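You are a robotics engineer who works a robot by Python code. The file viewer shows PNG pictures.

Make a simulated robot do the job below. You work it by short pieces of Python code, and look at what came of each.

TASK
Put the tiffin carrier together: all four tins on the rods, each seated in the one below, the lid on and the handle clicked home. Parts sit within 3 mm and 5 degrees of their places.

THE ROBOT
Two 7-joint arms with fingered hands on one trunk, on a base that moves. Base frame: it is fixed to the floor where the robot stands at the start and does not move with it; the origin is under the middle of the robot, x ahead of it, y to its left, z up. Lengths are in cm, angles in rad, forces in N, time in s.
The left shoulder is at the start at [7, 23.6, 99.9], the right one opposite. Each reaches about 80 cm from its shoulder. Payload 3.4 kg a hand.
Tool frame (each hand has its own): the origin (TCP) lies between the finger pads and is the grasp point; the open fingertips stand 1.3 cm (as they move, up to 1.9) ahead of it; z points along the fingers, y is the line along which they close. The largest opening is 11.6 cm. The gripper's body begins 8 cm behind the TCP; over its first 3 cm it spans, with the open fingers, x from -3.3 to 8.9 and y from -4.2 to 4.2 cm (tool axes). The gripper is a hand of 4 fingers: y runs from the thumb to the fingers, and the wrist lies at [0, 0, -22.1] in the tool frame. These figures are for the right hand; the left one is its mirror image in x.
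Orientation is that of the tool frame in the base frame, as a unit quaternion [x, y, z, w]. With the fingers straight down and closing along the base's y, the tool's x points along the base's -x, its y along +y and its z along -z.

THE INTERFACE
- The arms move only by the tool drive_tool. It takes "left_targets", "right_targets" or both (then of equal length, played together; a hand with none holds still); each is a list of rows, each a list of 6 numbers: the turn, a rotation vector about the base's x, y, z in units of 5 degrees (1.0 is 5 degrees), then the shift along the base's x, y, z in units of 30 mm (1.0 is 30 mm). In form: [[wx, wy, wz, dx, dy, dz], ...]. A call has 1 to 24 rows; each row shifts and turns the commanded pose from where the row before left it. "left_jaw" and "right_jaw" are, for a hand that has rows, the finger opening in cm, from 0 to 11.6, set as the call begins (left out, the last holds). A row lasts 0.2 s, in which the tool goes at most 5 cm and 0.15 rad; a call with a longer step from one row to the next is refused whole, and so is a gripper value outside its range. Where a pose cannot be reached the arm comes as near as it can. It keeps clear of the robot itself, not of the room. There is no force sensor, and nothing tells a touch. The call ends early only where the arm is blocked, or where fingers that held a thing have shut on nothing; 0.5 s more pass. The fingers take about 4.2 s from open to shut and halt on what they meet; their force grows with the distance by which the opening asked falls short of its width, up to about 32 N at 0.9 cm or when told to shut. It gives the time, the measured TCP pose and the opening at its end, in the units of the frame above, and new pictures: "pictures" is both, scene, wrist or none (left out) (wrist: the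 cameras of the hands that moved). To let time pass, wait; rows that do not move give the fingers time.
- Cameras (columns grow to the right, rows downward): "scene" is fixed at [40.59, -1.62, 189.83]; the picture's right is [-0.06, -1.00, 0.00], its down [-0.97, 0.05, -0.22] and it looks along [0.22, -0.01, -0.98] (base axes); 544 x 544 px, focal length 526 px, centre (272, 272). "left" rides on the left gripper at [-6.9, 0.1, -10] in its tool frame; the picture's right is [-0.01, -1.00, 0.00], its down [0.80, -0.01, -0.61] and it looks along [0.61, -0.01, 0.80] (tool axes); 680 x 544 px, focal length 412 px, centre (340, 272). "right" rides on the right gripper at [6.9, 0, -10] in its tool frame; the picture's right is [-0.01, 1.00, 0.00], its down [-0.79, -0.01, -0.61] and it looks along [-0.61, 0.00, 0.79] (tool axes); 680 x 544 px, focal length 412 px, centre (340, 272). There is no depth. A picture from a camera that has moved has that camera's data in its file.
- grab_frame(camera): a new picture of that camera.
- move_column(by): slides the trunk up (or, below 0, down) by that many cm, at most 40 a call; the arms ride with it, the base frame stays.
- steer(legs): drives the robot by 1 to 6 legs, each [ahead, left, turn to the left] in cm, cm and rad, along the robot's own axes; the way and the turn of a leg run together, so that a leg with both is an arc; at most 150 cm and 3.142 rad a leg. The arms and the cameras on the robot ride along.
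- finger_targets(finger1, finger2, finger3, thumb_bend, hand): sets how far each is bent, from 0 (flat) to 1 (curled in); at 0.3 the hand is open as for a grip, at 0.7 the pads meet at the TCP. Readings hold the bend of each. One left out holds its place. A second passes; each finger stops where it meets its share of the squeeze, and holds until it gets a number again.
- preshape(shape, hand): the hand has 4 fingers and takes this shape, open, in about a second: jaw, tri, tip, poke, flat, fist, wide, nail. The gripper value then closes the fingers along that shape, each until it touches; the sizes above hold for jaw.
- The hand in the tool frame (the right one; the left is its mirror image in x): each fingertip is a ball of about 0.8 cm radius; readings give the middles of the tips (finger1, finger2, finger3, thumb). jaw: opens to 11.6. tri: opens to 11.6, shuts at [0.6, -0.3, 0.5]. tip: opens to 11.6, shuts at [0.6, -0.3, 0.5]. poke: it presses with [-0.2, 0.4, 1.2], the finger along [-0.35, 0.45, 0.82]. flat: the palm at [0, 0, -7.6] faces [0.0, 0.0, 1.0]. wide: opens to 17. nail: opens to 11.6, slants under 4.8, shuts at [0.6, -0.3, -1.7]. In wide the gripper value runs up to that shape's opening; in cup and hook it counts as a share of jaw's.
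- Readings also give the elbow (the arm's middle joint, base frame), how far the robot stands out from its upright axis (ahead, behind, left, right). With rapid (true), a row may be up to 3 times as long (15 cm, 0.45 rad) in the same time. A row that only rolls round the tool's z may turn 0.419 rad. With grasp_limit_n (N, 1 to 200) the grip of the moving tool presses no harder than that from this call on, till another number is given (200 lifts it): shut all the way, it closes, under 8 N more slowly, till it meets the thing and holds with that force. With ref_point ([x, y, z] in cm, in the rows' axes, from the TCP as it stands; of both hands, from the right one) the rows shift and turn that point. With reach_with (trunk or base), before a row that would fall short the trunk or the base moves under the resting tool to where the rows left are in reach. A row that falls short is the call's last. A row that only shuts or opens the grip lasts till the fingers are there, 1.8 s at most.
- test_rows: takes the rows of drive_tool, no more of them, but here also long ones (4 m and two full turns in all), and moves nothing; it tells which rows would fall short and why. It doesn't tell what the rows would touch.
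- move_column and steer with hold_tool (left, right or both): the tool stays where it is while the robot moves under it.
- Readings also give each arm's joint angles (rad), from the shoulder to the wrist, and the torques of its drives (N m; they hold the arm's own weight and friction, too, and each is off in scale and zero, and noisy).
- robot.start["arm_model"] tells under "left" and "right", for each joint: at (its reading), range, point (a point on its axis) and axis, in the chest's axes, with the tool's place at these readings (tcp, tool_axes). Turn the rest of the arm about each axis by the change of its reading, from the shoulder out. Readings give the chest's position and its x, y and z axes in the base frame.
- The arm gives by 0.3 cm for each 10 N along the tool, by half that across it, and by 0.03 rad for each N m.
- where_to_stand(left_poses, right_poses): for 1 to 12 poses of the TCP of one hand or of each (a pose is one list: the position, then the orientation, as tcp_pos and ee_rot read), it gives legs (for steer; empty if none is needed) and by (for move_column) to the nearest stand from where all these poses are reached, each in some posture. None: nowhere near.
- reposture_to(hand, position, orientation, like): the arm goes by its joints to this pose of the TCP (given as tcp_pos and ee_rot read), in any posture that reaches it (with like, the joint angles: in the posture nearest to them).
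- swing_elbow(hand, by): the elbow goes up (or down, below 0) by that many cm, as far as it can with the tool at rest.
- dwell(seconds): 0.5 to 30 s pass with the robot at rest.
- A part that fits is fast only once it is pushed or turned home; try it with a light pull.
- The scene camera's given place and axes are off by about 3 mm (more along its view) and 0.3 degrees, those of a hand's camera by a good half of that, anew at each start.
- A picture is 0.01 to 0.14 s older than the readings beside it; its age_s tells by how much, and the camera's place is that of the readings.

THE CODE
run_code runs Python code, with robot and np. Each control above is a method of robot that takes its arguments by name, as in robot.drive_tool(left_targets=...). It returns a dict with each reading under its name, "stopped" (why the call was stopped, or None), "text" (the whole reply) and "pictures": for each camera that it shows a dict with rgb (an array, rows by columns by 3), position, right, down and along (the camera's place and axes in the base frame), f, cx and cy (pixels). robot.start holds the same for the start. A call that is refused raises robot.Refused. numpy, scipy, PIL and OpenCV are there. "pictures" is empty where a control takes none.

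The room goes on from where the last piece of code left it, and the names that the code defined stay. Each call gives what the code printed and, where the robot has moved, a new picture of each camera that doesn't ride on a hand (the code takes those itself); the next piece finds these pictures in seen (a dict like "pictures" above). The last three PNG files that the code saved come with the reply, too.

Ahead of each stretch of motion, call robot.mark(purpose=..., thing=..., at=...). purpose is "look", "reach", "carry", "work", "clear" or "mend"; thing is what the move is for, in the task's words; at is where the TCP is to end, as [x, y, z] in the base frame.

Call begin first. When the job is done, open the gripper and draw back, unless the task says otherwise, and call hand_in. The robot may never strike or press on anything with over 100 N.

Request:
begin()

```text
The code runs in /workdir/runs/start0.
t: 0.0
left_tcp_pos: [50.26, 22.72, 106.14]
left_ee_rot: [0.001, 1.0, 0.0, -0.001]
left_grip_width: 11.58
left_shape: jaw
left_bend: [0.3, 0.3, 0.3, 0.3]
left_fingertips: [[-1.87, 6.56, 0.48], [1.97, 6.59, 0.48], [1.91, -6.61, 0.48], [-1.87, -6.66, 0.43]]
left_joint angles: [2.229, 0.578, -1.696, 1.134, -1.155, 2.011, -0.955]
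left_joint torques: [10.89, -1.57, 4.24, -1.95, 0.07, -0.02, 0.01]
left_elbow: [26.44, 36.07, 114.74]
right_tcp_pos: [36.62, -18.87, 114.56]
right_ee_rot: [0.0, 1.0, -0.001, -0.001]
right_grip_width: 11.6
right_shape: jaw
right_bend: [0.3, 0.3, 0.3, 0.3]
right_fingertips: [[1.91, 6.61, 0.51], [-1.88, 6.49, 0.58], [-1.95, -6.61, 0.57], [1.89, -6.57, 0.49]]
right_joint angles: [-0.318, 2.557, 1.051, 1.438, -0.62, 1.983, 2.351]
right_joint torques: [6.85, 2.39, 3.68, -3.47, 0.03, 0.03, 0.0]
right_elbow: [15.7, -36.55, 122.52]
trunk travel left (down, up): [-50.6, 43.4]
robot x, y, heading: [-0.36, -0.29, -0.001]
stands out: [60.0, 26.3, 42.9, 44.3]
chest position: [0.23, 0.07, 99.93]
chest axes: [[1.0, 0.0, -0.0025], [0.0, 1.0, -0.0001], [0.0025, 0.0001, 1.0]]
at 0 s; pictures: scene
```

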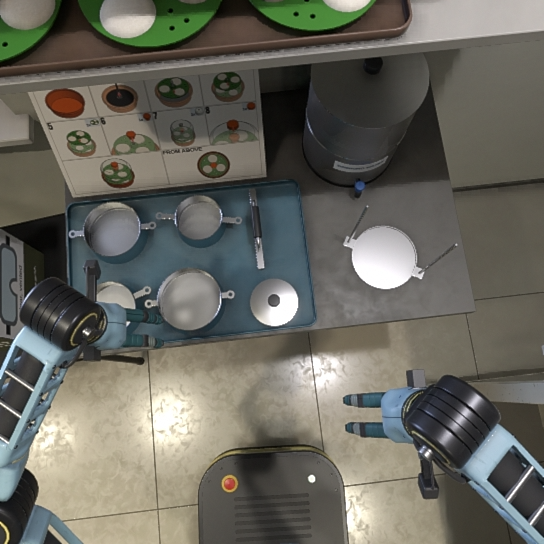

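```python
from PIL import Image
import cv2, json
print(robot.start.keys())
print(robot.start['arm_model'])
P={}
for c in ['scene','left','right']:
    r=robot.grab_frame(camera=c)
    P[c]=r['pictures'][c]
    print({k:v for k,v in P[c].items() if k!='rgb'})
Image.fromarray(P['left']['rgb']).save('left0.png')
Image.fromarray(P['right']['rgb']).save('right0.png')
Image.fromarray(P['scene']['rgb'][150:370,50:490]).resize((1760,880),Image.BICUBIC).save('scene0.png')
print(r['text'])
```

```text
dict_keys(['stopped', 'text', 't', 'left_tcp_pos', 'left_ee_rot', 'left_grip_width', 'left_shape', 'left_bend', 'left_fingertips', 'left_joint angles', 'left_joint torques', 'left_elbow', 'right_tcp_pos', 'right_ee_rot', 'right_grip_width', 'right_shape', 'right_bend', 'right_fingertips', 'right_joint angles', 'right_joint torques', 'right_elbow', 'trunk travel left (down, up)', 'robot x, y, heading', 'stands out', 'chest position', 'chest axes', 'pictures', 'arm_model'])
{'left': {'at': [2.22809, 0.57805, -1.69611, 1.13429, -1.15541, 2.01062, -0.95539], 'range': [[-1.15192, 2.96706], [-0.40143, 2.56563], [-2.56563, 2.56563], [0.03491, 2.51327], [-2.86234, 2.86234], [-2.00713, 2.00713], [-3.00197, 3.00197]], 'point': [[6.75, 16.91, 0.03], [6.75, 23.6, 0.03], [12.18, 28.08, 4.24], [26.3, 36.16, 14.74], [34.57, 33.52, 19.95], [49.79, 22.74, 28.79], [49.81, 22.74, 23.29]], 'axis': [[0.0, -1.0, -0.0001], [-0.6129, -0.0001, 0.7902], [-0.6618, -0.5463, -0.5134], [0.5541, 0.1047, -0.8258], [-0.7374, 0.5221, -0.4286], [0.5771, 0.8167, 0.0022], [-0.0038, 0.0, 1.0]], 'slides': [False, False, False, False, False, False, False], 'tcp': [49.87, 22.74, 6.65], 'tool_axes': [[-1.0, -0.0003, -0.0038], [-0.0003, 1.0, 0.0], [0.0038, 0.0, -1.0]]}, 'right': {'at': [-0.31817, 2.55743, 1.05051, 1.43763, -0.61994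, 1.98234, 2.35043], 'range': [[-1.15192, 2.96706], [-0.40143, 2.56563], [-2.56563, 2.56563], [0.03491, 2.51327], [-2.86234, 2.86234], [-2.00713, 2.00713], [-3.00197, 3.00197]], 'point': [[6.75, -16.93, 0.02], [6.75, -23.62, 0.02], [8.88, -28.14, 6.53], [15.62, -36.62, 22.57], [22.43, -32.21, 28.63], [35.85, -18.92, 36.95], [35.87, -18.91, 31.45]], 'axis': [[0.0, -1.0, -0.0001], [-0.9506, 0.0, 0.3105], [0.259, -0.5515, 0.7929], [-0.7396, 0.4147, 0.5301], [0.6501, 0.6441, 0.4032], [-0.7032, 0.711, -0.002], [0.0038, 0.001, -1.0]], 'slides': [False, False, False, False, False, False, False], 'tcp': [35.93, -18.9, 14.81], 'tool_axes': [[-1.0, -0.0003, -0.0038], [-0.0003, 1.0, 0.001], [0.0038, 0.001, -1.0]]}}
{'position': array([ 40.59,  -1.62, 189.83]), 'right': array([-0.0562, -0.9984,  0.    ]), 'down': array([-0.9746,  0.0549, -0.2173]), 'along': array([ 0.217 , -0.0122, -0.9761]), 'f': 525.5, 'cx': 272.0, 'cy': 272.0, 'age_s': 0.122}
{'position': array([ 57.44,  22.76, 116.29]), 'right': array([ 7.7e-03, -1.0e+00, -1.0e-04]), 'down': array([-0.7935, -0.0062,  0.6086]), 'along': array([-0.6085, -0.0046, -0.7935]), 'f': 412.0, 'cx': 340.0, 'cy': 272.0, 'age_s': 0.129}
{'position': array([ 29.66, -18.81, 124.55]), 'right': array([0.0089, 1.    , 0.0012]), 'down': array([ 0.7955, -0.0078,  0.6058]), 'along': array([ 0.6058, -0.0044, -0.7956]), 'f': 412.0, 'cx': 340.0, 'cy': 272.0, 'age_s': 0.124}
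taken
at 0 s; pictures: left0.png, right0.png, scene0.png
```

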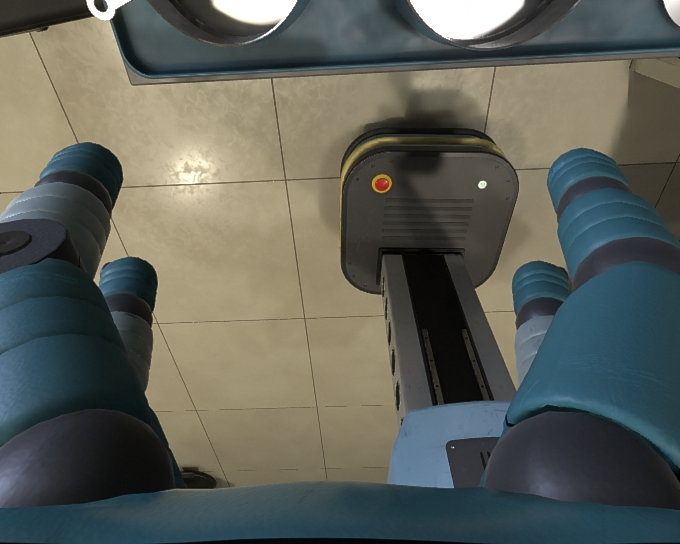

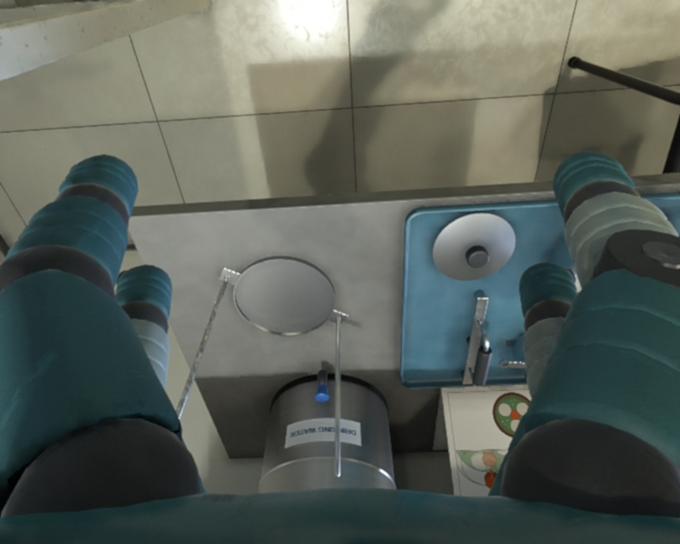

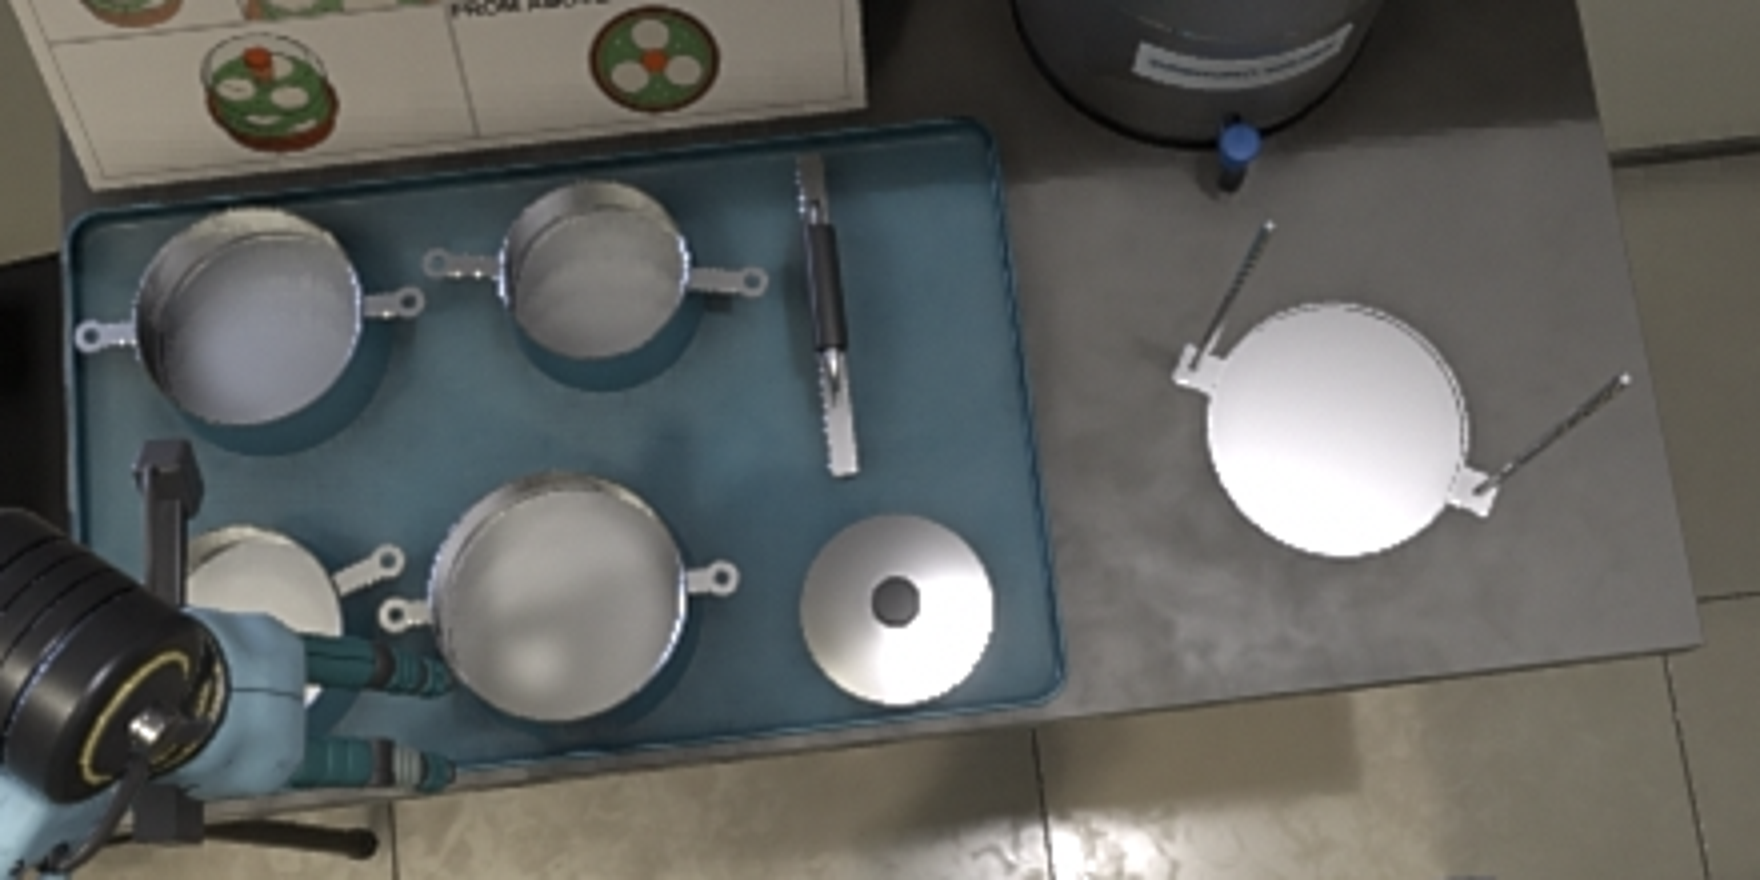

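```python
def crop(p,x0,y0,x1,y1,s,name,grid=10,gamma=1.0):
    im=p['rgb'] if isinstance(p,dict) else p
    a=im[y0:y1,x0:x1]
    a=cv2.resize(a,None,fx=s,fy=s,interpolation=cv2.INTER_CUBIC)
    if gamma!=1: a=(255*(np.clip(a,0,255)/255.)**gamma)
    a=np.ascontiguousarray(np.clip(a,0,255).astype(np.uint8))
    if grid:
        for x in range((x0//grid+1)*grid,x1,grid):
            X=int((x-x0+0.5)*s); cv2.line(a,(X,0),(X,8),(255,255,0),1); cv2.putText(a,str(x),(X-12,20),0,0.38,(255,255,0),1)
        for y in range((y0//grid+1)*grid,y1,grid):
            Y=int((y-y0+0.5)*s); cv2.line(a,(0,Y),(8,Y),(255,255,0),1); cv2.putText(a,str(y),(10,Y+4),0,0.38,(255,255,0),1)
    if name: Image.fromarray(a).save(name)
    return a
def avg(cam,n=6):
    ps=[robot.grab_frame(camera=cam)['pictures'][cam] for i in range(n)]
    p=dict(ps[-1]); p['rgb']=np.mean([q['rgb'].astype(np.float32) for q in ps],0); return p
S0=avg('scene',8); R0=avg('right',8); L0=avg('left',4)
crop(S0,330,190,470,300,8,'a.png')
crop(R0,160,240,380,490,4,'b.png')
crop(R0,420,200,560,400,6,'c.png')
```

```text
at 0 s; pictures: a.png, b.png, c.png
```

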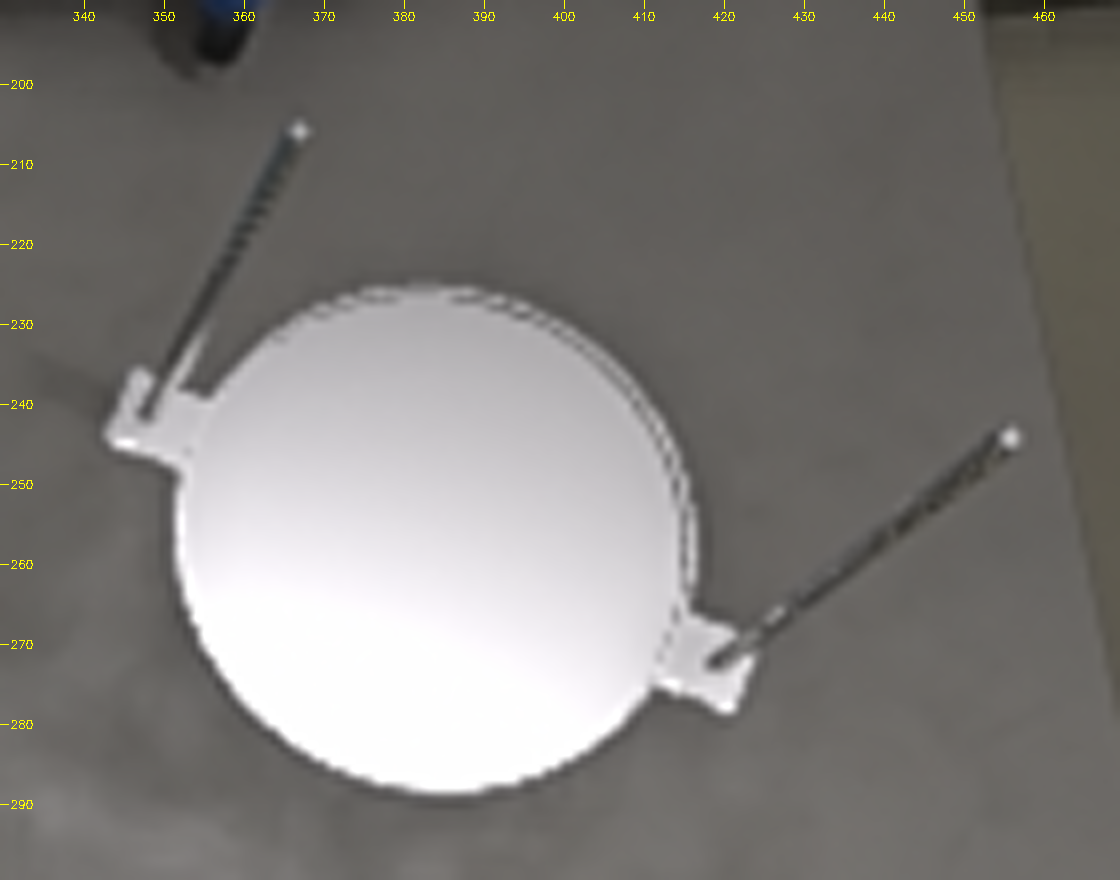

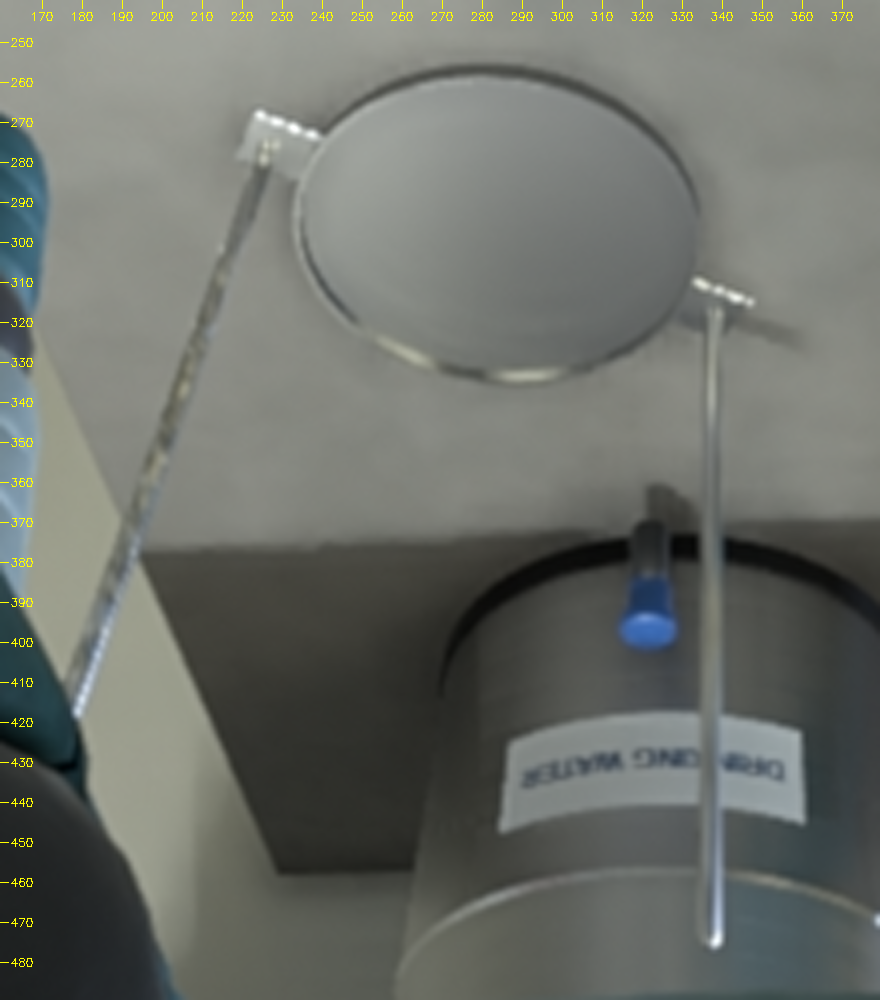

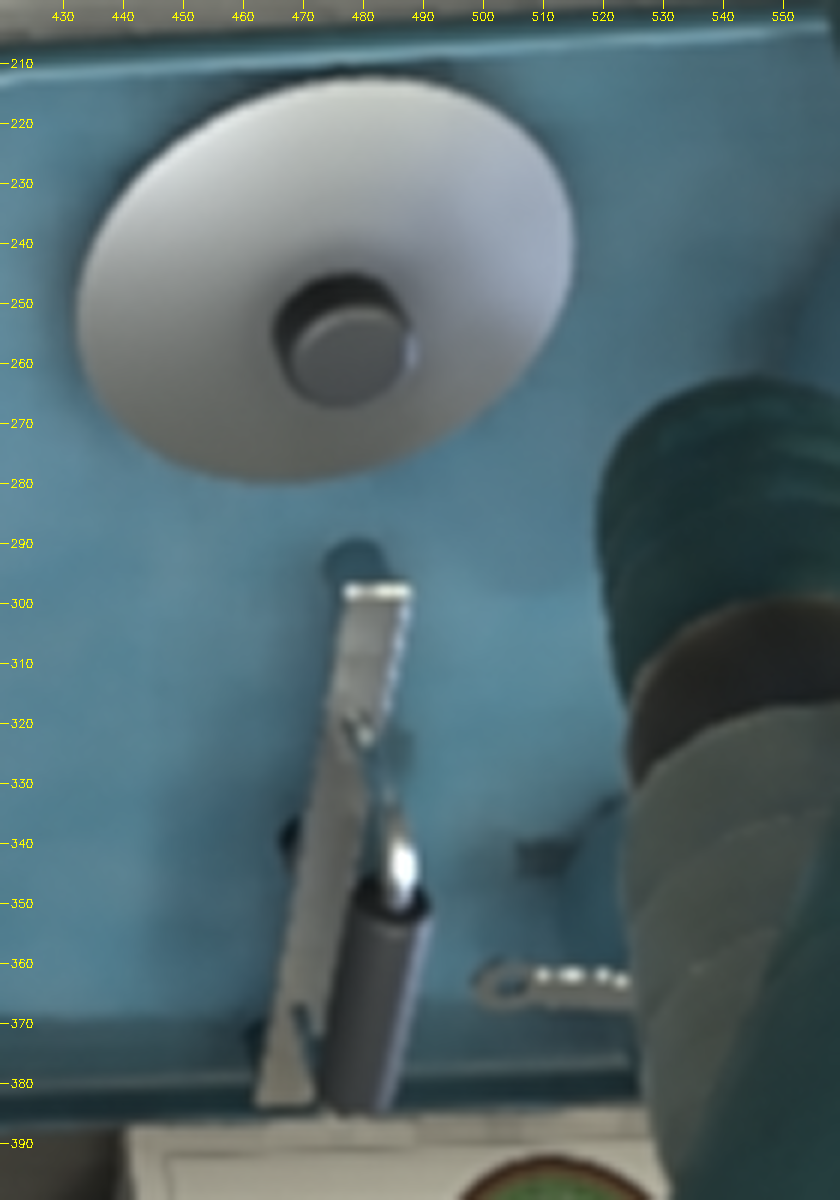

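```python
np.set_printoptions(precision=3,suppress=True,linewidth=150)
def ray(p,u,v):
    d=np.array(p['along'])+np.array(p['right'])*(u+0.5-p['cx'])/p['f']+np.array(p['down'])*(v+0.5-p['cy'])/p['f']
    return np.array(p['position'],float),d/np.linalg.norm(d)
def onz(p,u,v,z):
    o,d=ray(p,u,v); return o+d*(z-o[2])/d[2]
def proj(p,X):
    X=np.array(X,float)-p['position']; z=X@p['along']
    return np.stack([p['cx']-0.5+p['f']*(X@p['right'])/z,p['cy']-0.5+p['f']*(X@p['down'])/z],-1)
def tri(obs):
    A=np.zeros((3,3));b=np.zeros(3)
    for p,u,v in obs:
        o,d=ray(p,u,v);M=np.eye(3)-np.outer(d,d);A+=M;b+=M@o
    X=np.linalg.solve(A,b)
    return X,[np.round(proj(p,X)-[u,v],1) for p,u,v in obs]
print('rodL top',tri([(S0,367,205.8),(R0,338,475.3)]))
print('rodL foot',tri([(S0,347.6,241.5),(R0,338.3,317.5)]))
print('rodR foot',tri([(S0,418.6,272.4),(R0,226.7,276.5)]))
print('knob top',tri([(S0,273.7,299.7),(R0,477.8,259)]))
print('handle near end',tri([(S0,260.5,268),(R0,482.3,298.2)]))
print('small tin ear',tri([(S0,238,220),(R0,503.5,363.3)]))
crop(S0,60,180,280,270,7,'a.png')
crop(S0,80,255,310,345,7,'b.png')
crop(L0,60,0,680,100,2.5,'c.png',grid=20)
```

```text
rodL top (array([ 70.096, -19.462, 104.534]), [array([-1. ,  0.2]), array([-1.7,  0.5])])
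rodL foot (array([ 70.1  , -19.381,  82.211]), [array([-0.5,  0.1]), array([-0.7,  0.2])])
rodR foot (array([ 62.594, -33.762,  82.185]), [array([-0., -0.]), array([-0., -0.])])
knob top (array([57.904, -2.94 , 85.369]), [array([-0.5,  0.4]), array([-0.9,  0.6])])
handle near end (array([64.878, -0.663, 84.291]), [array([-0.3,  0.2]), array([-0.4,  0.3])])
small tin ear (array([74.593,  3.446, 86.91 ]), [array([-0.5,  0.3]), array([-0.8,  0.4])])
at 0 s; pictures: a.png, b.png, c.png
```

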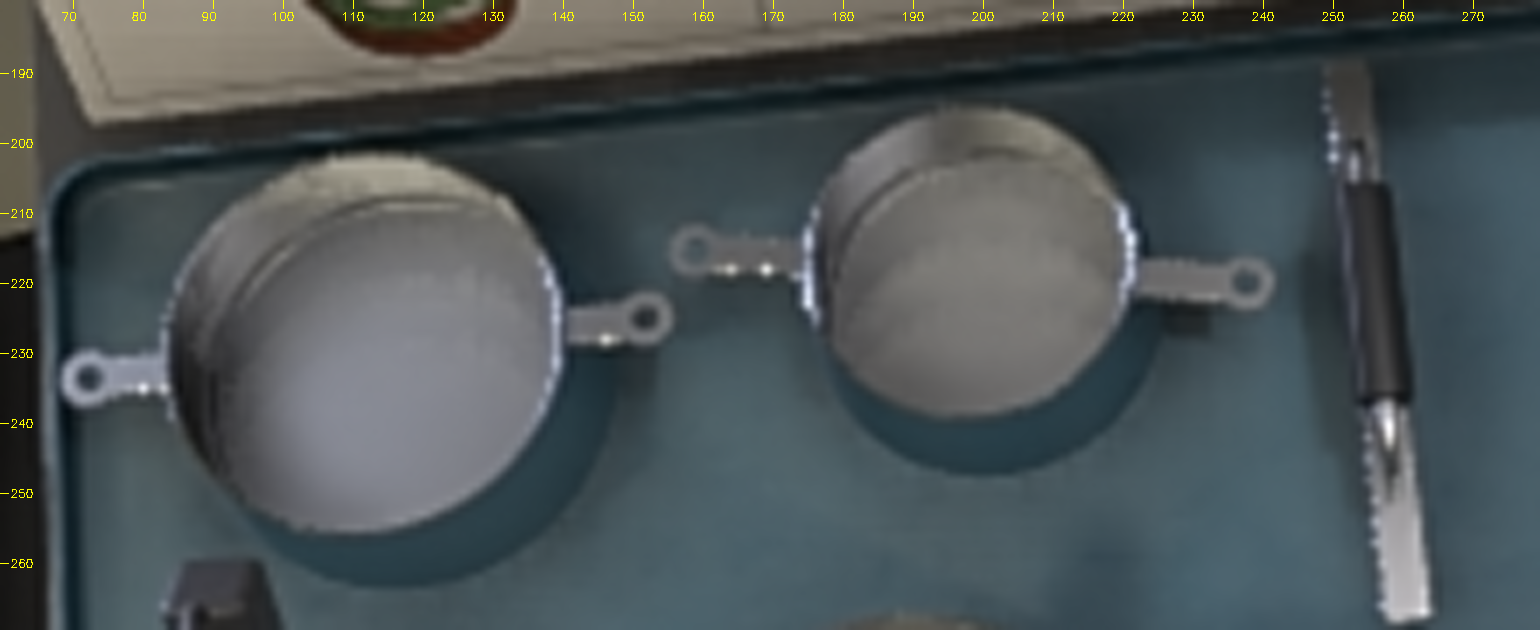

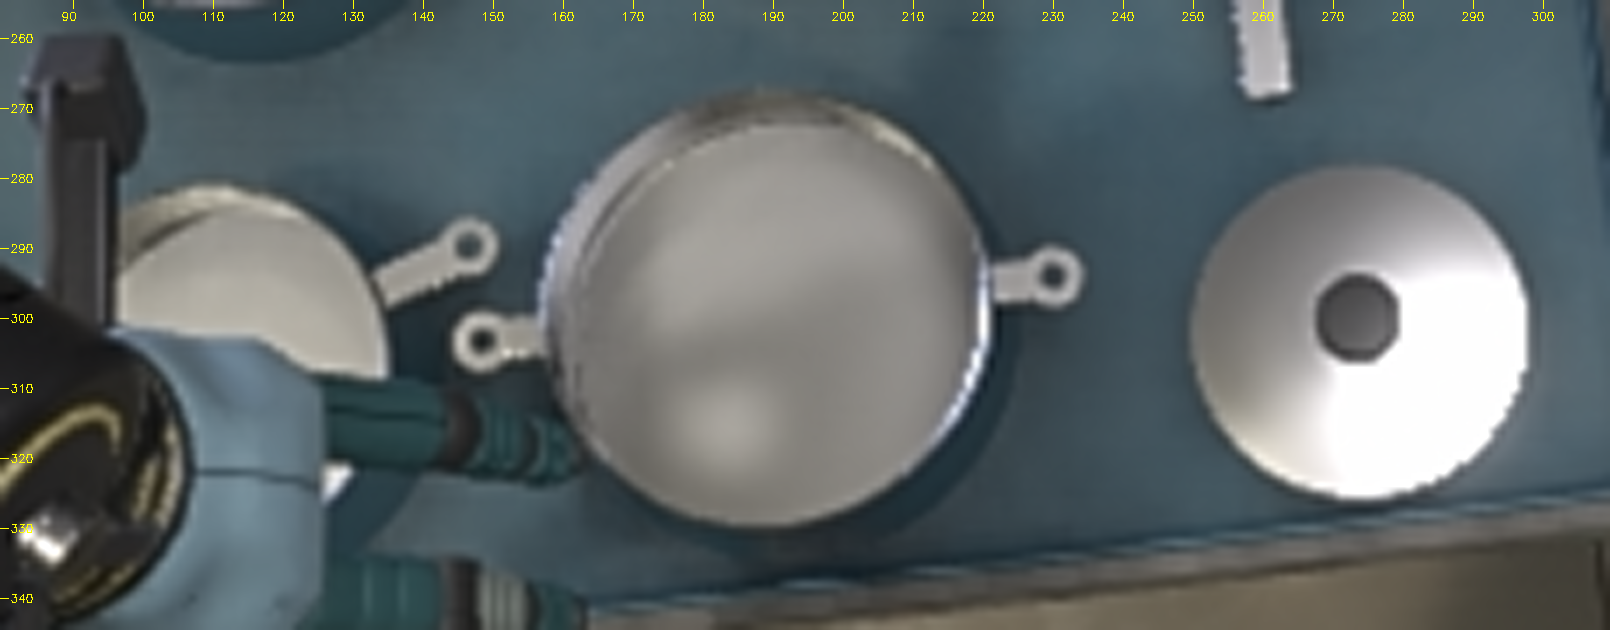

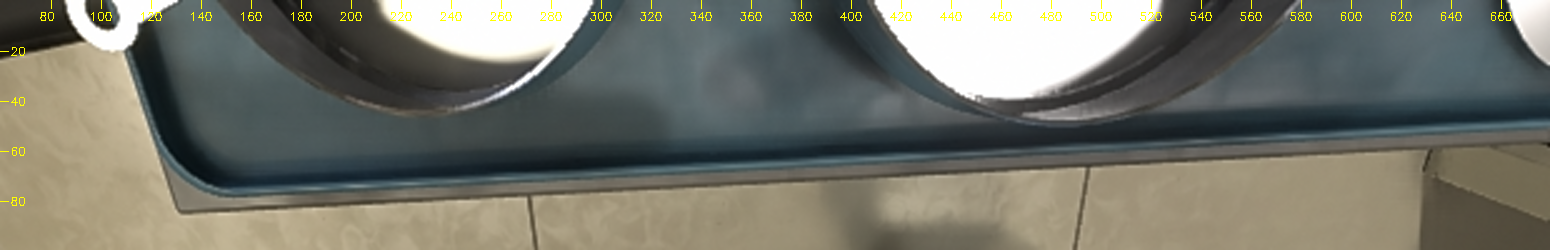

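```python
ears={'A':[(148.5,303.3),(230,294)],'B':[(72.3,233.5),(151.8,225)],'D':[(159,215.3),(237.9,220)]}
for k,(a,b) in ears.items():
    for z in [86.5,86.9]:
        A=onz(S0,*a,z);B=onz(S0,*b,z); d=A-B
        print(k,z,A,B,(A+B)/2,np.linalg.norm(d),np.degrees(np.arctan2(d[1],d[0])))
A=onz(L0,102,5,86.9);B=onz(S0,146.5,289.7,86.9);d=A-B;print('C',A,B,(A+B)/2,np.linalg.norm(d),np.degrees(np.arctan2(d[1],d[0])))
def circ(pts):
    pts=np.array(pts)[:,:2];M=np.c_[2*pts,np.ones(len(pts))];s=np.linalg.lstsq(M,(pts**2).sum(1),rcond=None)[0];r=np.sqrt(s[2]+s[0]**2+s[1]**2)
    return s[:2],r,np.std(np.linalg.norm(pts-s[:2],axis=1))
rims={'A':[(156.3,299),(190,267.2),(221.3,298),(188,329.8)],'B':[(82.7,230),(113,201),(140,227),(109,255.8)],'D':[(174,218),(199,194.7),(222,216),(197,239.3)],'C':[(110,280.6),(97,284),(128,288.5),(135,305)]}
for k,v in rims.items(): print(k,circ([onz(S0,*q,87.2) for q in v]))
print('lid',circ([onz(S0,*q,83) for q in [(249.7,302),(273.5,278),(298,302),(274,325.8)]]))
print('knob',circ([onz(S0,*q,85.4) for q in [(267.5,300),(273.5,293.7),(279.5,300),(273.5,306.2)]]))
print('base',circ([onz(S0,*q,82.5) for q in [(351.3,256),(383,225),(416.8,257),(386,288.7)]]))
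print('handle',onz(S0,260.5,268,84.3),onz(S0,251.8,188.5,84.3))
print('rodR top',onz(S0,455.9,244.2,104.5))
print('tap',tri([(S0,359.7,185.5),(R0,321.5,397)]))
print('table corners',onz(S0,475,311,82),onz(S0,316,330,82),onz(L0,131,84,82))
print('urn',onz(S0,352,187,82))
crop(S0,0,0,544,272,3,'a.png',grid=20)
```

```text
A 86.5 [58.47  21.862 86.5  ] [59.434  5.615 86.5  ] [58.952 13.739 86.5  ] 16.275681273777813 93.39710860629015
A 86.9 [58.401 21.771 86.9  ] [59.361  5.587 86.9  ] [58.881 13.679 86.9  ] 16.212676604180295 93.39710860629016
B 86.5 [73.812 37.36  86.5  ] [74.718 21.096 86.5  ] [74.265 29.228 86.5  ] 16.288606462041496 93.18938520323309
B 86.9 [73.684 37.209 86.9  ] [74.586 21.008 86.9  ] [74.135 29.109 86.9  ] 16.225551757843142 93.1893852032331
D 86.5 [76.729 19.599 86.5  ] [74.799  3.386 86.5  ] [75.764 11.492 86.5  ] 16.327150563284743 83.21108076785627
D 86.9 [76.59  19.516 86.9  ] [74.667  3.367 86.9  ] [75.628 11.442 86.9  ] 16.263946651300675 83.21108076785637
C [54.972 37.017 86.9  ] [61.164 22.154 86.9  ] [58.068 29.585 86.9  ] 16.101351113403343 112.61634412268025
A (array([58.943, 13.734]), np.float64(6.350447952813708), np.float64(0.07688378926227328))
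B (array([74.294, 29.174]), np.float64(5.827889884470172), np.float64(0.0009819641674200374))
D (array([75.716, 11.481]), np.float64(4.8526176219241455), np.float64(0.06151665009093051))
C (array([58.038, 29.67 ]), np.float64(5.295103536877931), np.float64(0.026686527139235396))
lid (array([57.968, -3.08 ]), np.float64(4.968806005727784), np.float64(0.002843400858202929))
knob (array([57.933, -2.997]), np.float64(1.2403501282570464), np.float64(0.032886465787035676))
base (array([ 66.368, -26.807]), np.float64(6.9038247588121004), np.float64(0.011544700296646275))
handle [64.916 -0.718 84.3  ] [82.391  0.235 84.3  ]
rodR top [ 62.516 -33.936 104.5  ]
tap (array([ 80.269, -21.926,  88.101]), [array([-0.5,  0.1]), array([-0.7,  0.2])])
table corners [ 53.843 -44.505  82.   ] [ 51.774 -11.39   82.   ] [49.391 38.914 82.   ]
urn [ 82.421 -21.552  82.   ]
at 0 s; pictures: a.png
```

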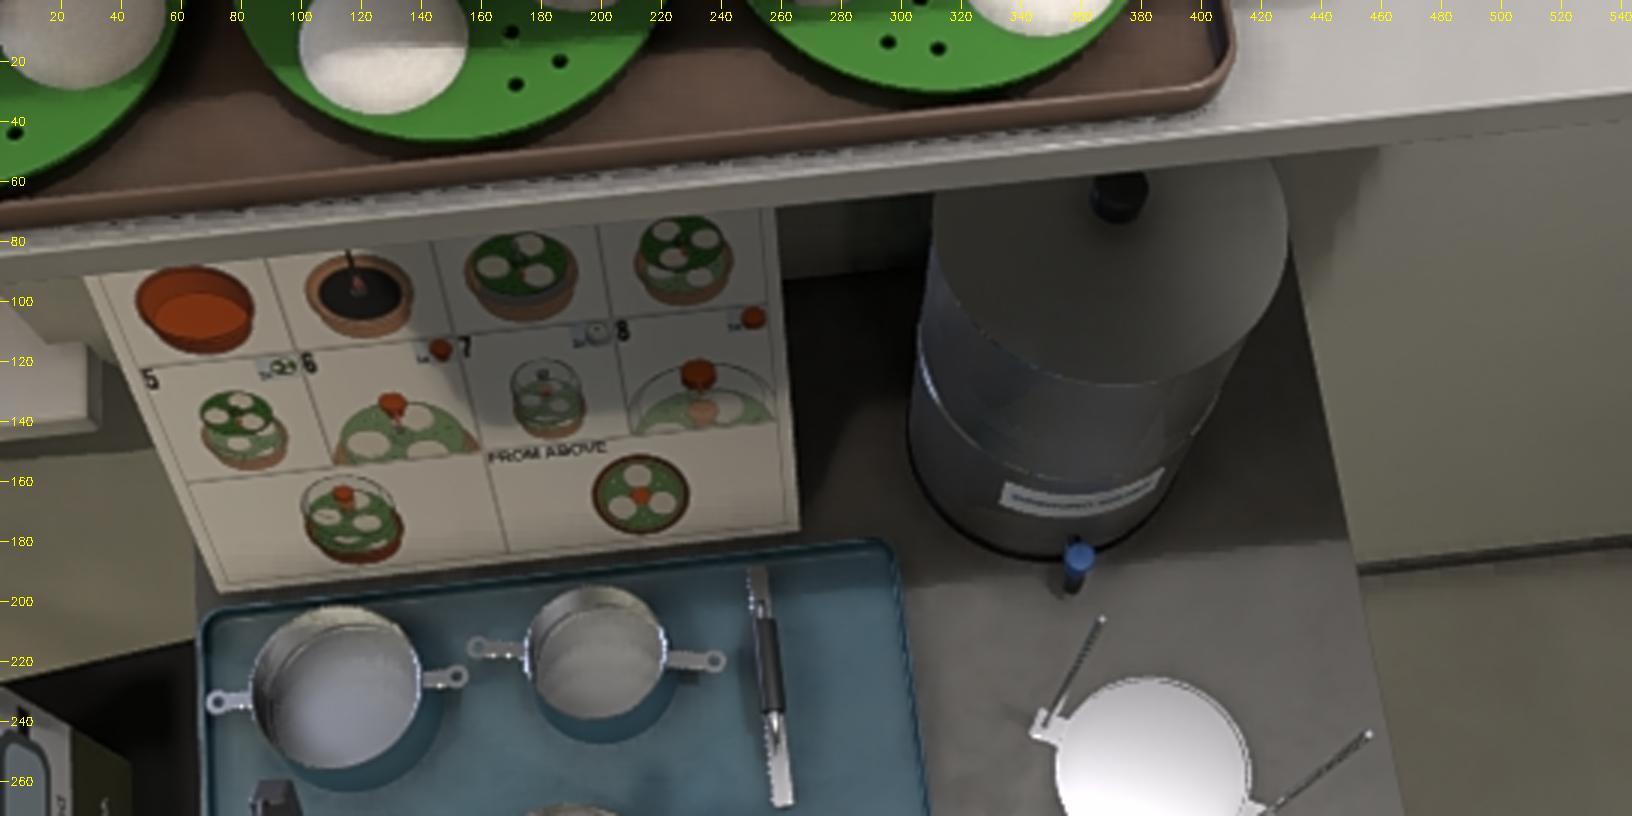

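```python
from scipy.spatial.transform import Rotation as Rot
from scipy.optimize import least_squares
R_DOWN=np.diag([-1.,1,-1])
def Rz(a): return Rot.from_euler('z',a,degrees=True).as_matrix()
def Rdown(psi): return Rz(psi)@R_DOWN
def quat(R): return Rot.from_matrix(R).as_quat().tolist()
poses=[[58.9,13.7,86,63.4],[74.2,29.1,86,63.2],[58,29.6,86,82.6],[75.7,11.5,86,53.2],[66.3,-26.6,86,32.4],[66.3,-26.6,112,32.4],[58,-3,85,32],[73.6,-0.2,89,3.1],[66.3,-26.6,114,62.4]]
print(robot.where_to_stand(left_poses=[p[:3]+quat(Rdown(p[3])) for p in poses])['text'])
AM=robot.start['arm_model']
def fk(hand,q):
    m=AM[hand];R=np.eye(3);t=np.zeros(3);pts=[]
    for i in range(7):
        p=np.array(m['point'][i]);a=np.array(m['axis'][i]);a=a/np.linalg.norm(a)
        pts.append(R@p+t)
        Ri=Rot.from_rotvec(a*(q[i]-m['at'][i])).as_matrix()
        t=t+R@(p-Ri@p);R=R@Ri
    return R@np.array(m['tcp'])+t,R@np.array(m['tool_axes']).T,np.array(pts)
def ik(hand,pos,R,base,q0,ez=None):
    Rb=Rz(base[2]);o=np.array([base[0]+0.5,base[1]+0.3,base[3]])
    pl=Rb.T@(np.array(pos)-o);Rl=Rb.T@R
    rg=np.array(AM[hand]['range'])
    def f(q):
        p,Rt,pts=fk(hand,q)
        return np.r_[p-pl,30*Rot.from_matrix(Rt@Rl.T).as_rotvec(),0.1*(q-q0)]
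    s=least_squares(f,np.clip(q0,rg[:,0]+.03,rg[:,1]-.03),bounds=(rg[:,0]+.02,rg[:,1]-.02))
    p,Rt,pts=fk(hand,s.x)
    return s.x,np.linalg.norm(s.fun[:6]),Rb@pts[3]+o
for base in [(16,-13,-25,120),(22,-19,0,120)]:
    print(base);q=np.array(AM['left']['at'])
    for p in [[50.3,22.7,106,0]]+poses:
        q,e,el=ik('left',p[:3],Rdown(p[3]),base,q);print(p,q,round(e,2),el)
print('card',onz(S0,72,197,82),onz(S0,266,176,82),'tray far',onz(S0,110,199,83.5),onz(S0,250,183,83.5))
crop(S0,380,300,544,544,4,'a.png',grid=20)
crop(R0,0,0,340,240,3,'b.png',grid=20)
```

```text
legs: [[30.0, -22.5, 0.0]]
by: 20.0
(16, -13, -25, 120)
[50.3, 22.7, 106, 0] [ 1.842  2.444 -1.353  2.425 -1.407  1.987 -1.143] 0.0 [ 24.047  31.573 115.45 ]
[58.9, 13.7, 86, 63.4] [ 1.711  1.942 -2.12   2.26  -1.885  1.288  0.35 ] 0.0 [ 37.087  32.847 117.466]
[74.2, 29.1, 86, 63.2] [ 1.745  1.61  -2.125  1.32  -1.48   1.204 -0.336] 0.0 [ 45.652  30.007 118.79 ]
[58, 29.6, 86, 82.6] [ 1.588  2.213 -1.96   1.97  -1.733  1.232  0.094] 0.0 [ 29.612  33.142 118.666]
[75.7, 11.5, 86, 53.2] [ 1.545  1.362 -1.91   1.561 -1.572  1.209 -0.005] 0.0 [ 51.177  26.075 118.887]
[66.3, -26.6, 86, 32.4] [ 1.487  0.386 -1.83   1.375 -1.59   1.272  0.433] 0.0 [ 59.634   1.751 117.148]
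[66.3, -26.6, 112, 32.4] [ 1.89   0.391 -1.59   1.337 -1.303  1.739  0.397] 0.0 [ 58.575   2.31  128.322]
[58, -3, 85, 32] [ 1.512  1.292 -1.987  2.264 -1.897  1.225  0.456] 0.0 [ 52.423  24.812 118.306]
[73.6, -0.2, 89, 3.1] [ 1.586  1.175 -1.862  1.703 -1.601  1.297 -0.549] 0.0 [ 54.678  22.212 119.437]
[66.3, -26.6, 114, 62.4] [ 2.01   0.368 -1.71   1.297 -1.181  1.705  0.881] 0.0 [ 57.534   2.145 131.011]
(22, -19, 0, 120)
[50.3, 22.7, 106, 0] [ 2.114  1.922 -1.718  2.308 -1.454  1.965 -1.148] 0.0 [ 23.706  31.559 116.171]
[58.9, 13.7, 86, 63.4] [ 1.603  1.396 -2.013  2.127 -1.79   1.224  0.304] 0.0 [ 36.597  31.384 119.058]
[74.2, 29.1, 86, 63.2] [ 1.478  1.039 -1.849  1.083 -1.44   1.235 -0.439] 0.0 [ 45.353  27.081 117.784]
[58, 29.6, 86, 82.6] [ 1.463  1.651 -1.842  1.833 -1.664  1.207  0.07 ] 0.0 [ 29.735  32.385 119.21 ]
[75.7, 11.5, 86, 53.2] [ 1.45   0.851 -1.769  1.367 -1.59   1.274 -0.115] 0.0 [ 49.194  23.606 117.092]
[66.3, -26.6, 86, 32.4] [ 1.411 -0.031 -1.764  1.258 -1.665  1.344  0.31 ] 0.0 [ 56.078   1.233 115.223]
[66.3, -26.6, 112, 32.4] [ 1.826 -0.036 -1.432  1.218 -1.369  1.778  0.287] 0.0 [ 55.481   1.081 127.357]
[58, -3, 85, 32] [ 1.427  0.887 -1.867  2.155 -1.879  1.288  0.313] 0.0 [ 48.342  24.37  116.46 ]
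[73.6, -0.2, 89, 3.1] [ 1.486  0.695 -1.728  1.537 -1.628  1.359 -0.664] 0.0 [ 51.957  20.239 117.698]
[66.3, -26.6, 114, 62.4] [ 1.956 -0.042 -1.539  1.175 -1.216  1.729  0.77 ] 0.0 [ 54.408   0.874 130.383]
card [83.538 39.337 82.   ] [86.031 -2.97  82.   ] tray far [82.03  30.641 83.5  ] [83.986  0.576 83.5  ]
at 0 s; pictures: scene, a.png, b.png
```

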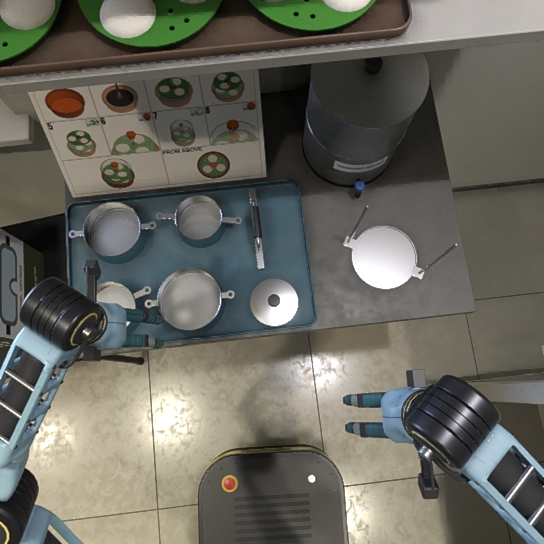

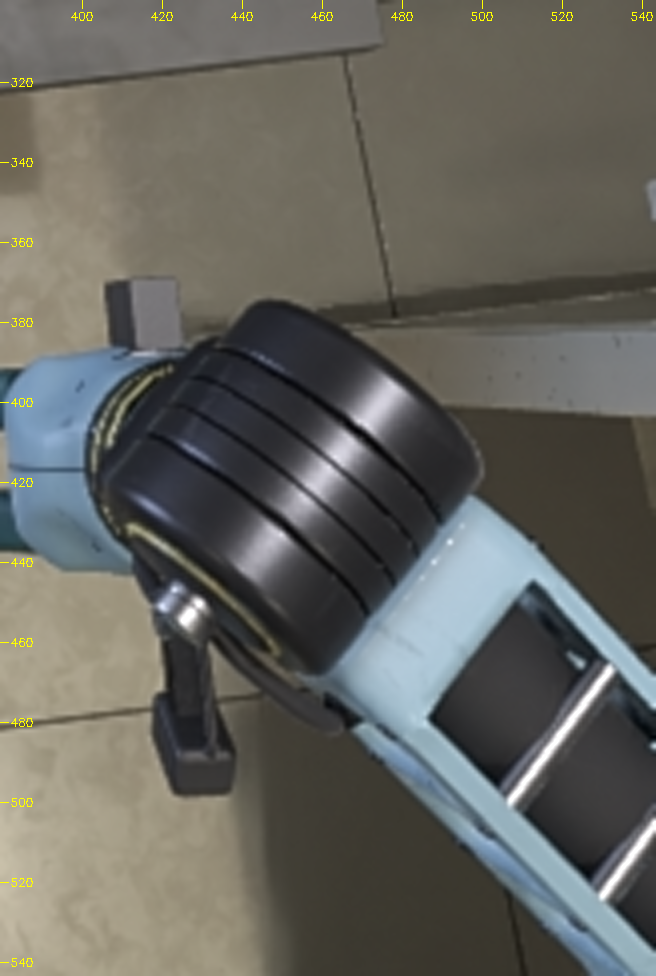

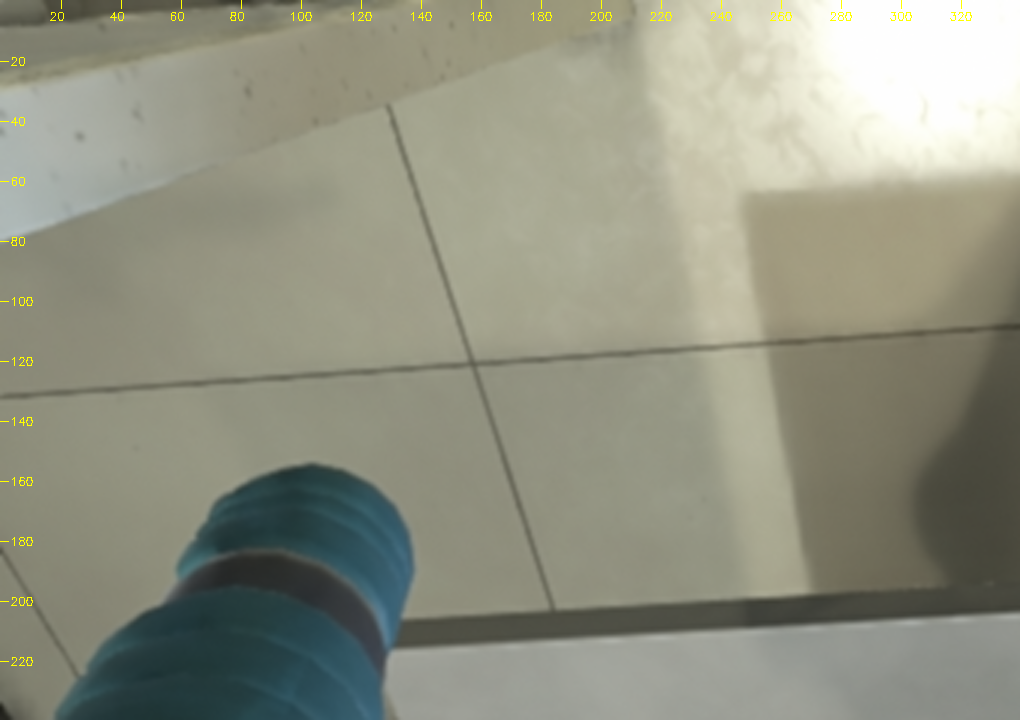

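```python
def plane(p,a,b):
    o,d1=ray(p,*a);_,d2=ray(p,*b);n=np.cross(d1,d2);n/=np.linalg.norm(n);return n,n@o
def inter(pl1,pl2,z):
    return np.linalg.solve(np.array([pl1[0],pl2[0],[0,0,1]]),[pl1[1],pl2[1],z])
f1=plane(S0,(470,382),(543,378));f2=plane(R0,(0,80),(195,14))
g1=plane(S0,(490,401),(543,403));g2=plane(R0,(0,29),(120,3))
print(f1,f2,g1,g2)
for z in [0,60,120]: print(inter(f1,f2,z),inter(g1,g2,z))
print(onz(R0,211,8,0),onz(L0,632,70,0),onz(L0,632,60,0))
crop(L0,560,20,680,200,6,'a.png',gamma=0.7)
crop(S0,380,0,544,544,2,'b.png',grid=20,gamma=0.7)
```

```text
(array([-1.   ,  0.003,  0.008]), np.float64(-39.09350401931148)) (array([0.967, 0.253, 0.011]), np.float64(25.32835323472021)) (array([-0.996,  0.093,  0.008]), np.float64(-39.10441788439477)) (array([ 0.987,  0.161, -0.003]), np.float64(25.84385951120808))
[ 38.954 -48.731   0.   ] [ 34.506 -51.136   0.   ]
[ 39.415 -53.164  60.   ] [ 34.874 -52.166  60.   ]
[ 39.877 -57.597 120.   ] [ 35.241 -53.195 120.   ]
[ 39.58  -51.573   0.   ] [ 34.533 -53.065   0.   ] [ 36.864 -52.037   0.   ]
at 0 s; pictures: a.png, b.png
```

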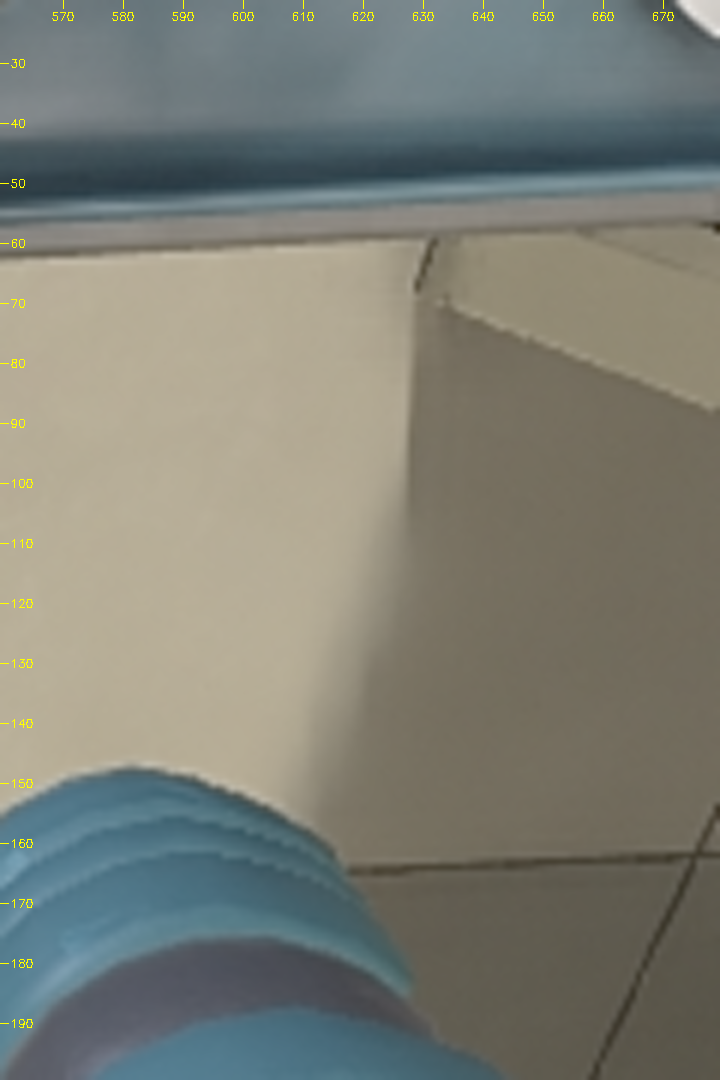

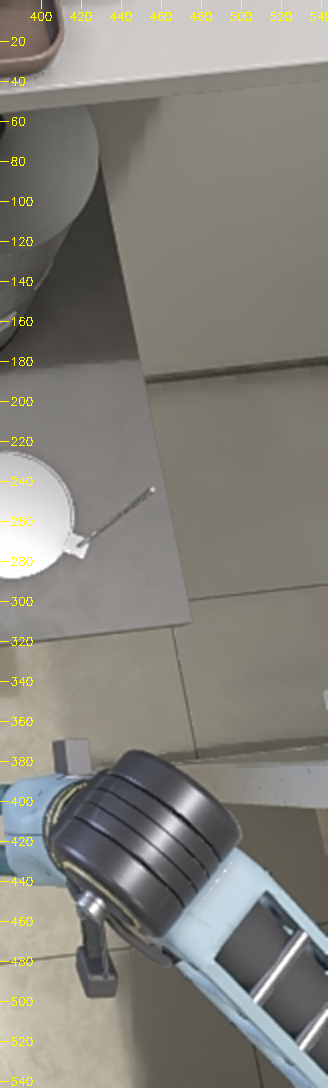

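```python
from scipy.spatial.transform import Slerp
from scipy.ndimage import gaussian_filter1d
ST=dict(robot.start)
def upd(r):
    for k,v in r.items():
        if k not in('pictures','text'): ST[k]=v
    if r.get('stopped'): print('STOPPED',r['stopped'])
    return r
def pose(h='left'): return np.array(ST[h+'_tcp_pos'],float),Rot.from_quat(ST[h+'_ee_rot']).as_matrix()
def yaw_tilt(R):
    M=R@R_DOWN.T;psi=np.degrees(np.arctan2(M[1,0]-M[0,1],M[0,0]+M[1,1]))
    return psi,np.degrees(Rot.from_matrix(M@Rz(-psi)).as_rotvec())
def show(h='left'):
    p,R=pose(h);print('t',ST['t'],h,p,yaw_tilt(R),'w',ST[h+'_grip_width'],'elbow',ST[h+'_elbow'],'q',ST[h+'_joint angles'],'tau',ST[h+'_joint torques'])
def plan(wps,h='left',v=3.6,w=0.12,blend=2.0,nmin=2,start=None):
    # wps: list of (pos,R); rounded corners, eased ends
    p0,R0_=start if start else pose(h)
    ps=[p0]+[np.array(a,float) for a,b in wps];Rs=[R0_]
    for a,b in wps: Rs.append(Rs[-1] if b is None else b)
    T=[0]
    for i in range(1,len(ps)):
        T.append(T[-1]+max(np.linalg.norm(ps[i]-ps[i-1])/v,Rot.from_matrix(Rs[i]@Rs[i-1].T).magnitude()/w,1e-3))
    tt=np.linspace(0,T[-1],401)
    X=np.stack([np.interp(tt,T,[p[k] for p in ps]) for k in range(3)],1)
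    if len(wps)>1 and blend>0:
        sg=blend/v/(T[-1]/400);Xp=np.r_[2*X[0]-X[:0:-1],X,2*X[-1]-X[-2::-1]]
        X=gaussian_filter1d(Xp,sg,axis=0)[400:801]
    sl=Slerp(T,Rot.from_matrix(Rs))
    n=max(nmin,int(np.ceil(T[-1]+1.6)))
    wt=np.minimum(1,np.minimum(np.arange(n)+1,n-np.arange(n))/2.5);s=np.r_[0,np.cumsum(wt)]/wt.sum()*T[-1];s=np.clip(s,0,T[-1])
    Pp=np.stack([np.interp(s,tt,X[:,k]) for k in range(3)],1);Pp[0]=ps[0];Pp[-1]=ps[-1];RR=sl(s)
    return [np.r_[np.degrees((RR[i+1]*RR[i].inv()).as_rotvec())/5,(Pp[i+1]-Pp[i])/3].tolist() for i in range(n)]
def run(rows,h='left',jaw=None,**kw):
    for i in range(0,len(rows),24):
        a={h+'_targets':rows[i:i+24]}
        if jaw is not None and i==0:a[h+'_jaw']=jaw
        r=upd(robot.drive_tool(**a,**kw))
        if r['stopped']: print(r['text']);break
    show(h);return r
def Ry(a): return Rot.from_euler('y',a,degrees=True).as_matrix()
robot.mark(purpose='reach',thing='largest tin',at=[50.3,22.7,106.1])
r=upd(robot.move_column(by=20,hold_tool='both'));print(r['text'])
base=(16,-13,-25)
Rw=Rz(13)@Ry(-34.6)@R_DOWN; pw=np.array([35,-35,109.])-Rw@np.array([6.9,0,-10])
Rl=Rz(25)@Rw; pl=Rz(25)@(pw-np.array([16,-13,0]))+np.array([-0.36,-0.29,0])
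print(pw,pl)
rows=plan([(pl,Rl)],'right');print(len(rows))
print(robot.test_rows(right_targets=rows)['text'])
print(ik('right',pw,Rw,(16,-13,-25,120),np.array(ST['right_joint angles'])))
```

```text
t: 3.5
left_tcp_pos: [50.36, 22.74, 106.25]
left_ee_rot: [0.001, 1.0, 0.0, -0.001]
left_grip_width: 11.58
left_shape: jaw
left_bend: [0.3, 0.3, 0.3, 0.3]
left_fingertips: [[-1.87, 6.56, 0.48], [1.97, 6.59, 0.48], [1.91, -6.61, 0.48], [-1.87, -6.66, 0.43]]
left_joint angles: [1.965, 0.824, -1.827, 1.62, -1.306, 1.597, -0.805]
left_joint torques: [10.67, -1.22, 5.36, -1.31, 0.07, -0.03, 0.0]
left_elbow: [26.52, 41.76, 127.1]
right_tcp_pos: [36.47, -18.89, 114.51]
right_ee_rot: [0.0, 1.0, -0.001, -0.001]
right_grip_width: 11.6
right_shape: jaw
right_bend: [0.3, 0.3, 0.3, 0.3]
right_fingertips: [[1.91, 6.61, 0.51], [-1.88, 6.49, 0.58], [-1.95, -6.61, 0.57], [1.89, -6.57, 0.49]]
right_joint angles: [-0.422, 2.304, 0.874, 2.086, -0.85, 1.492, 2.524]
right_joint torques: [7.02, 2.96, 4.5, -3.07, -0.03, -0.06, 0.02]
right_elbow: [17.03, -42.34, 137.08]
trunk travel left (down, up): [-70.6, 23.4]
robot x, y, heading: [-0.36, -0.29, -0.001]
stands out: [59.9, 26.3, 48.9, 49.8]
chest position: [0.29, 0.07, 119.79]
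chest axes: [[1.0, 0.0, -0.0025], [0.0, 1.0, -0.0001], [0.0025, 0.0001, 1.0]]
[ 46.067 -32.445 104.687] [ 35.108  -5.206 104.687]
10
right hand would fall short: row 8, 9, 10 (row 8: joint 4 at its end (1 is at the shoulder); short by 1.6 cm and 0.087 rad; the last pose is in reach with the trunk moved by -10.0 cm; with reach_with the robot looks for a place from which the rows are in reach)
right fingertips at the last pose, as now bent (base frame): [[30.0, -0.8, 103.3], [32.4, 1.1, 105.4], [40.6, -9.3, 105.4], [38.1, -11.2, 103.2]]
(array([-0.594,  2.513,  0.872,  2.493, -1.68 ,  0.686,  2.765]), np.float64(2.121584550781331), array([ 19.819, -56.093, 138.418]))
at 3 s; pictures: scene
```

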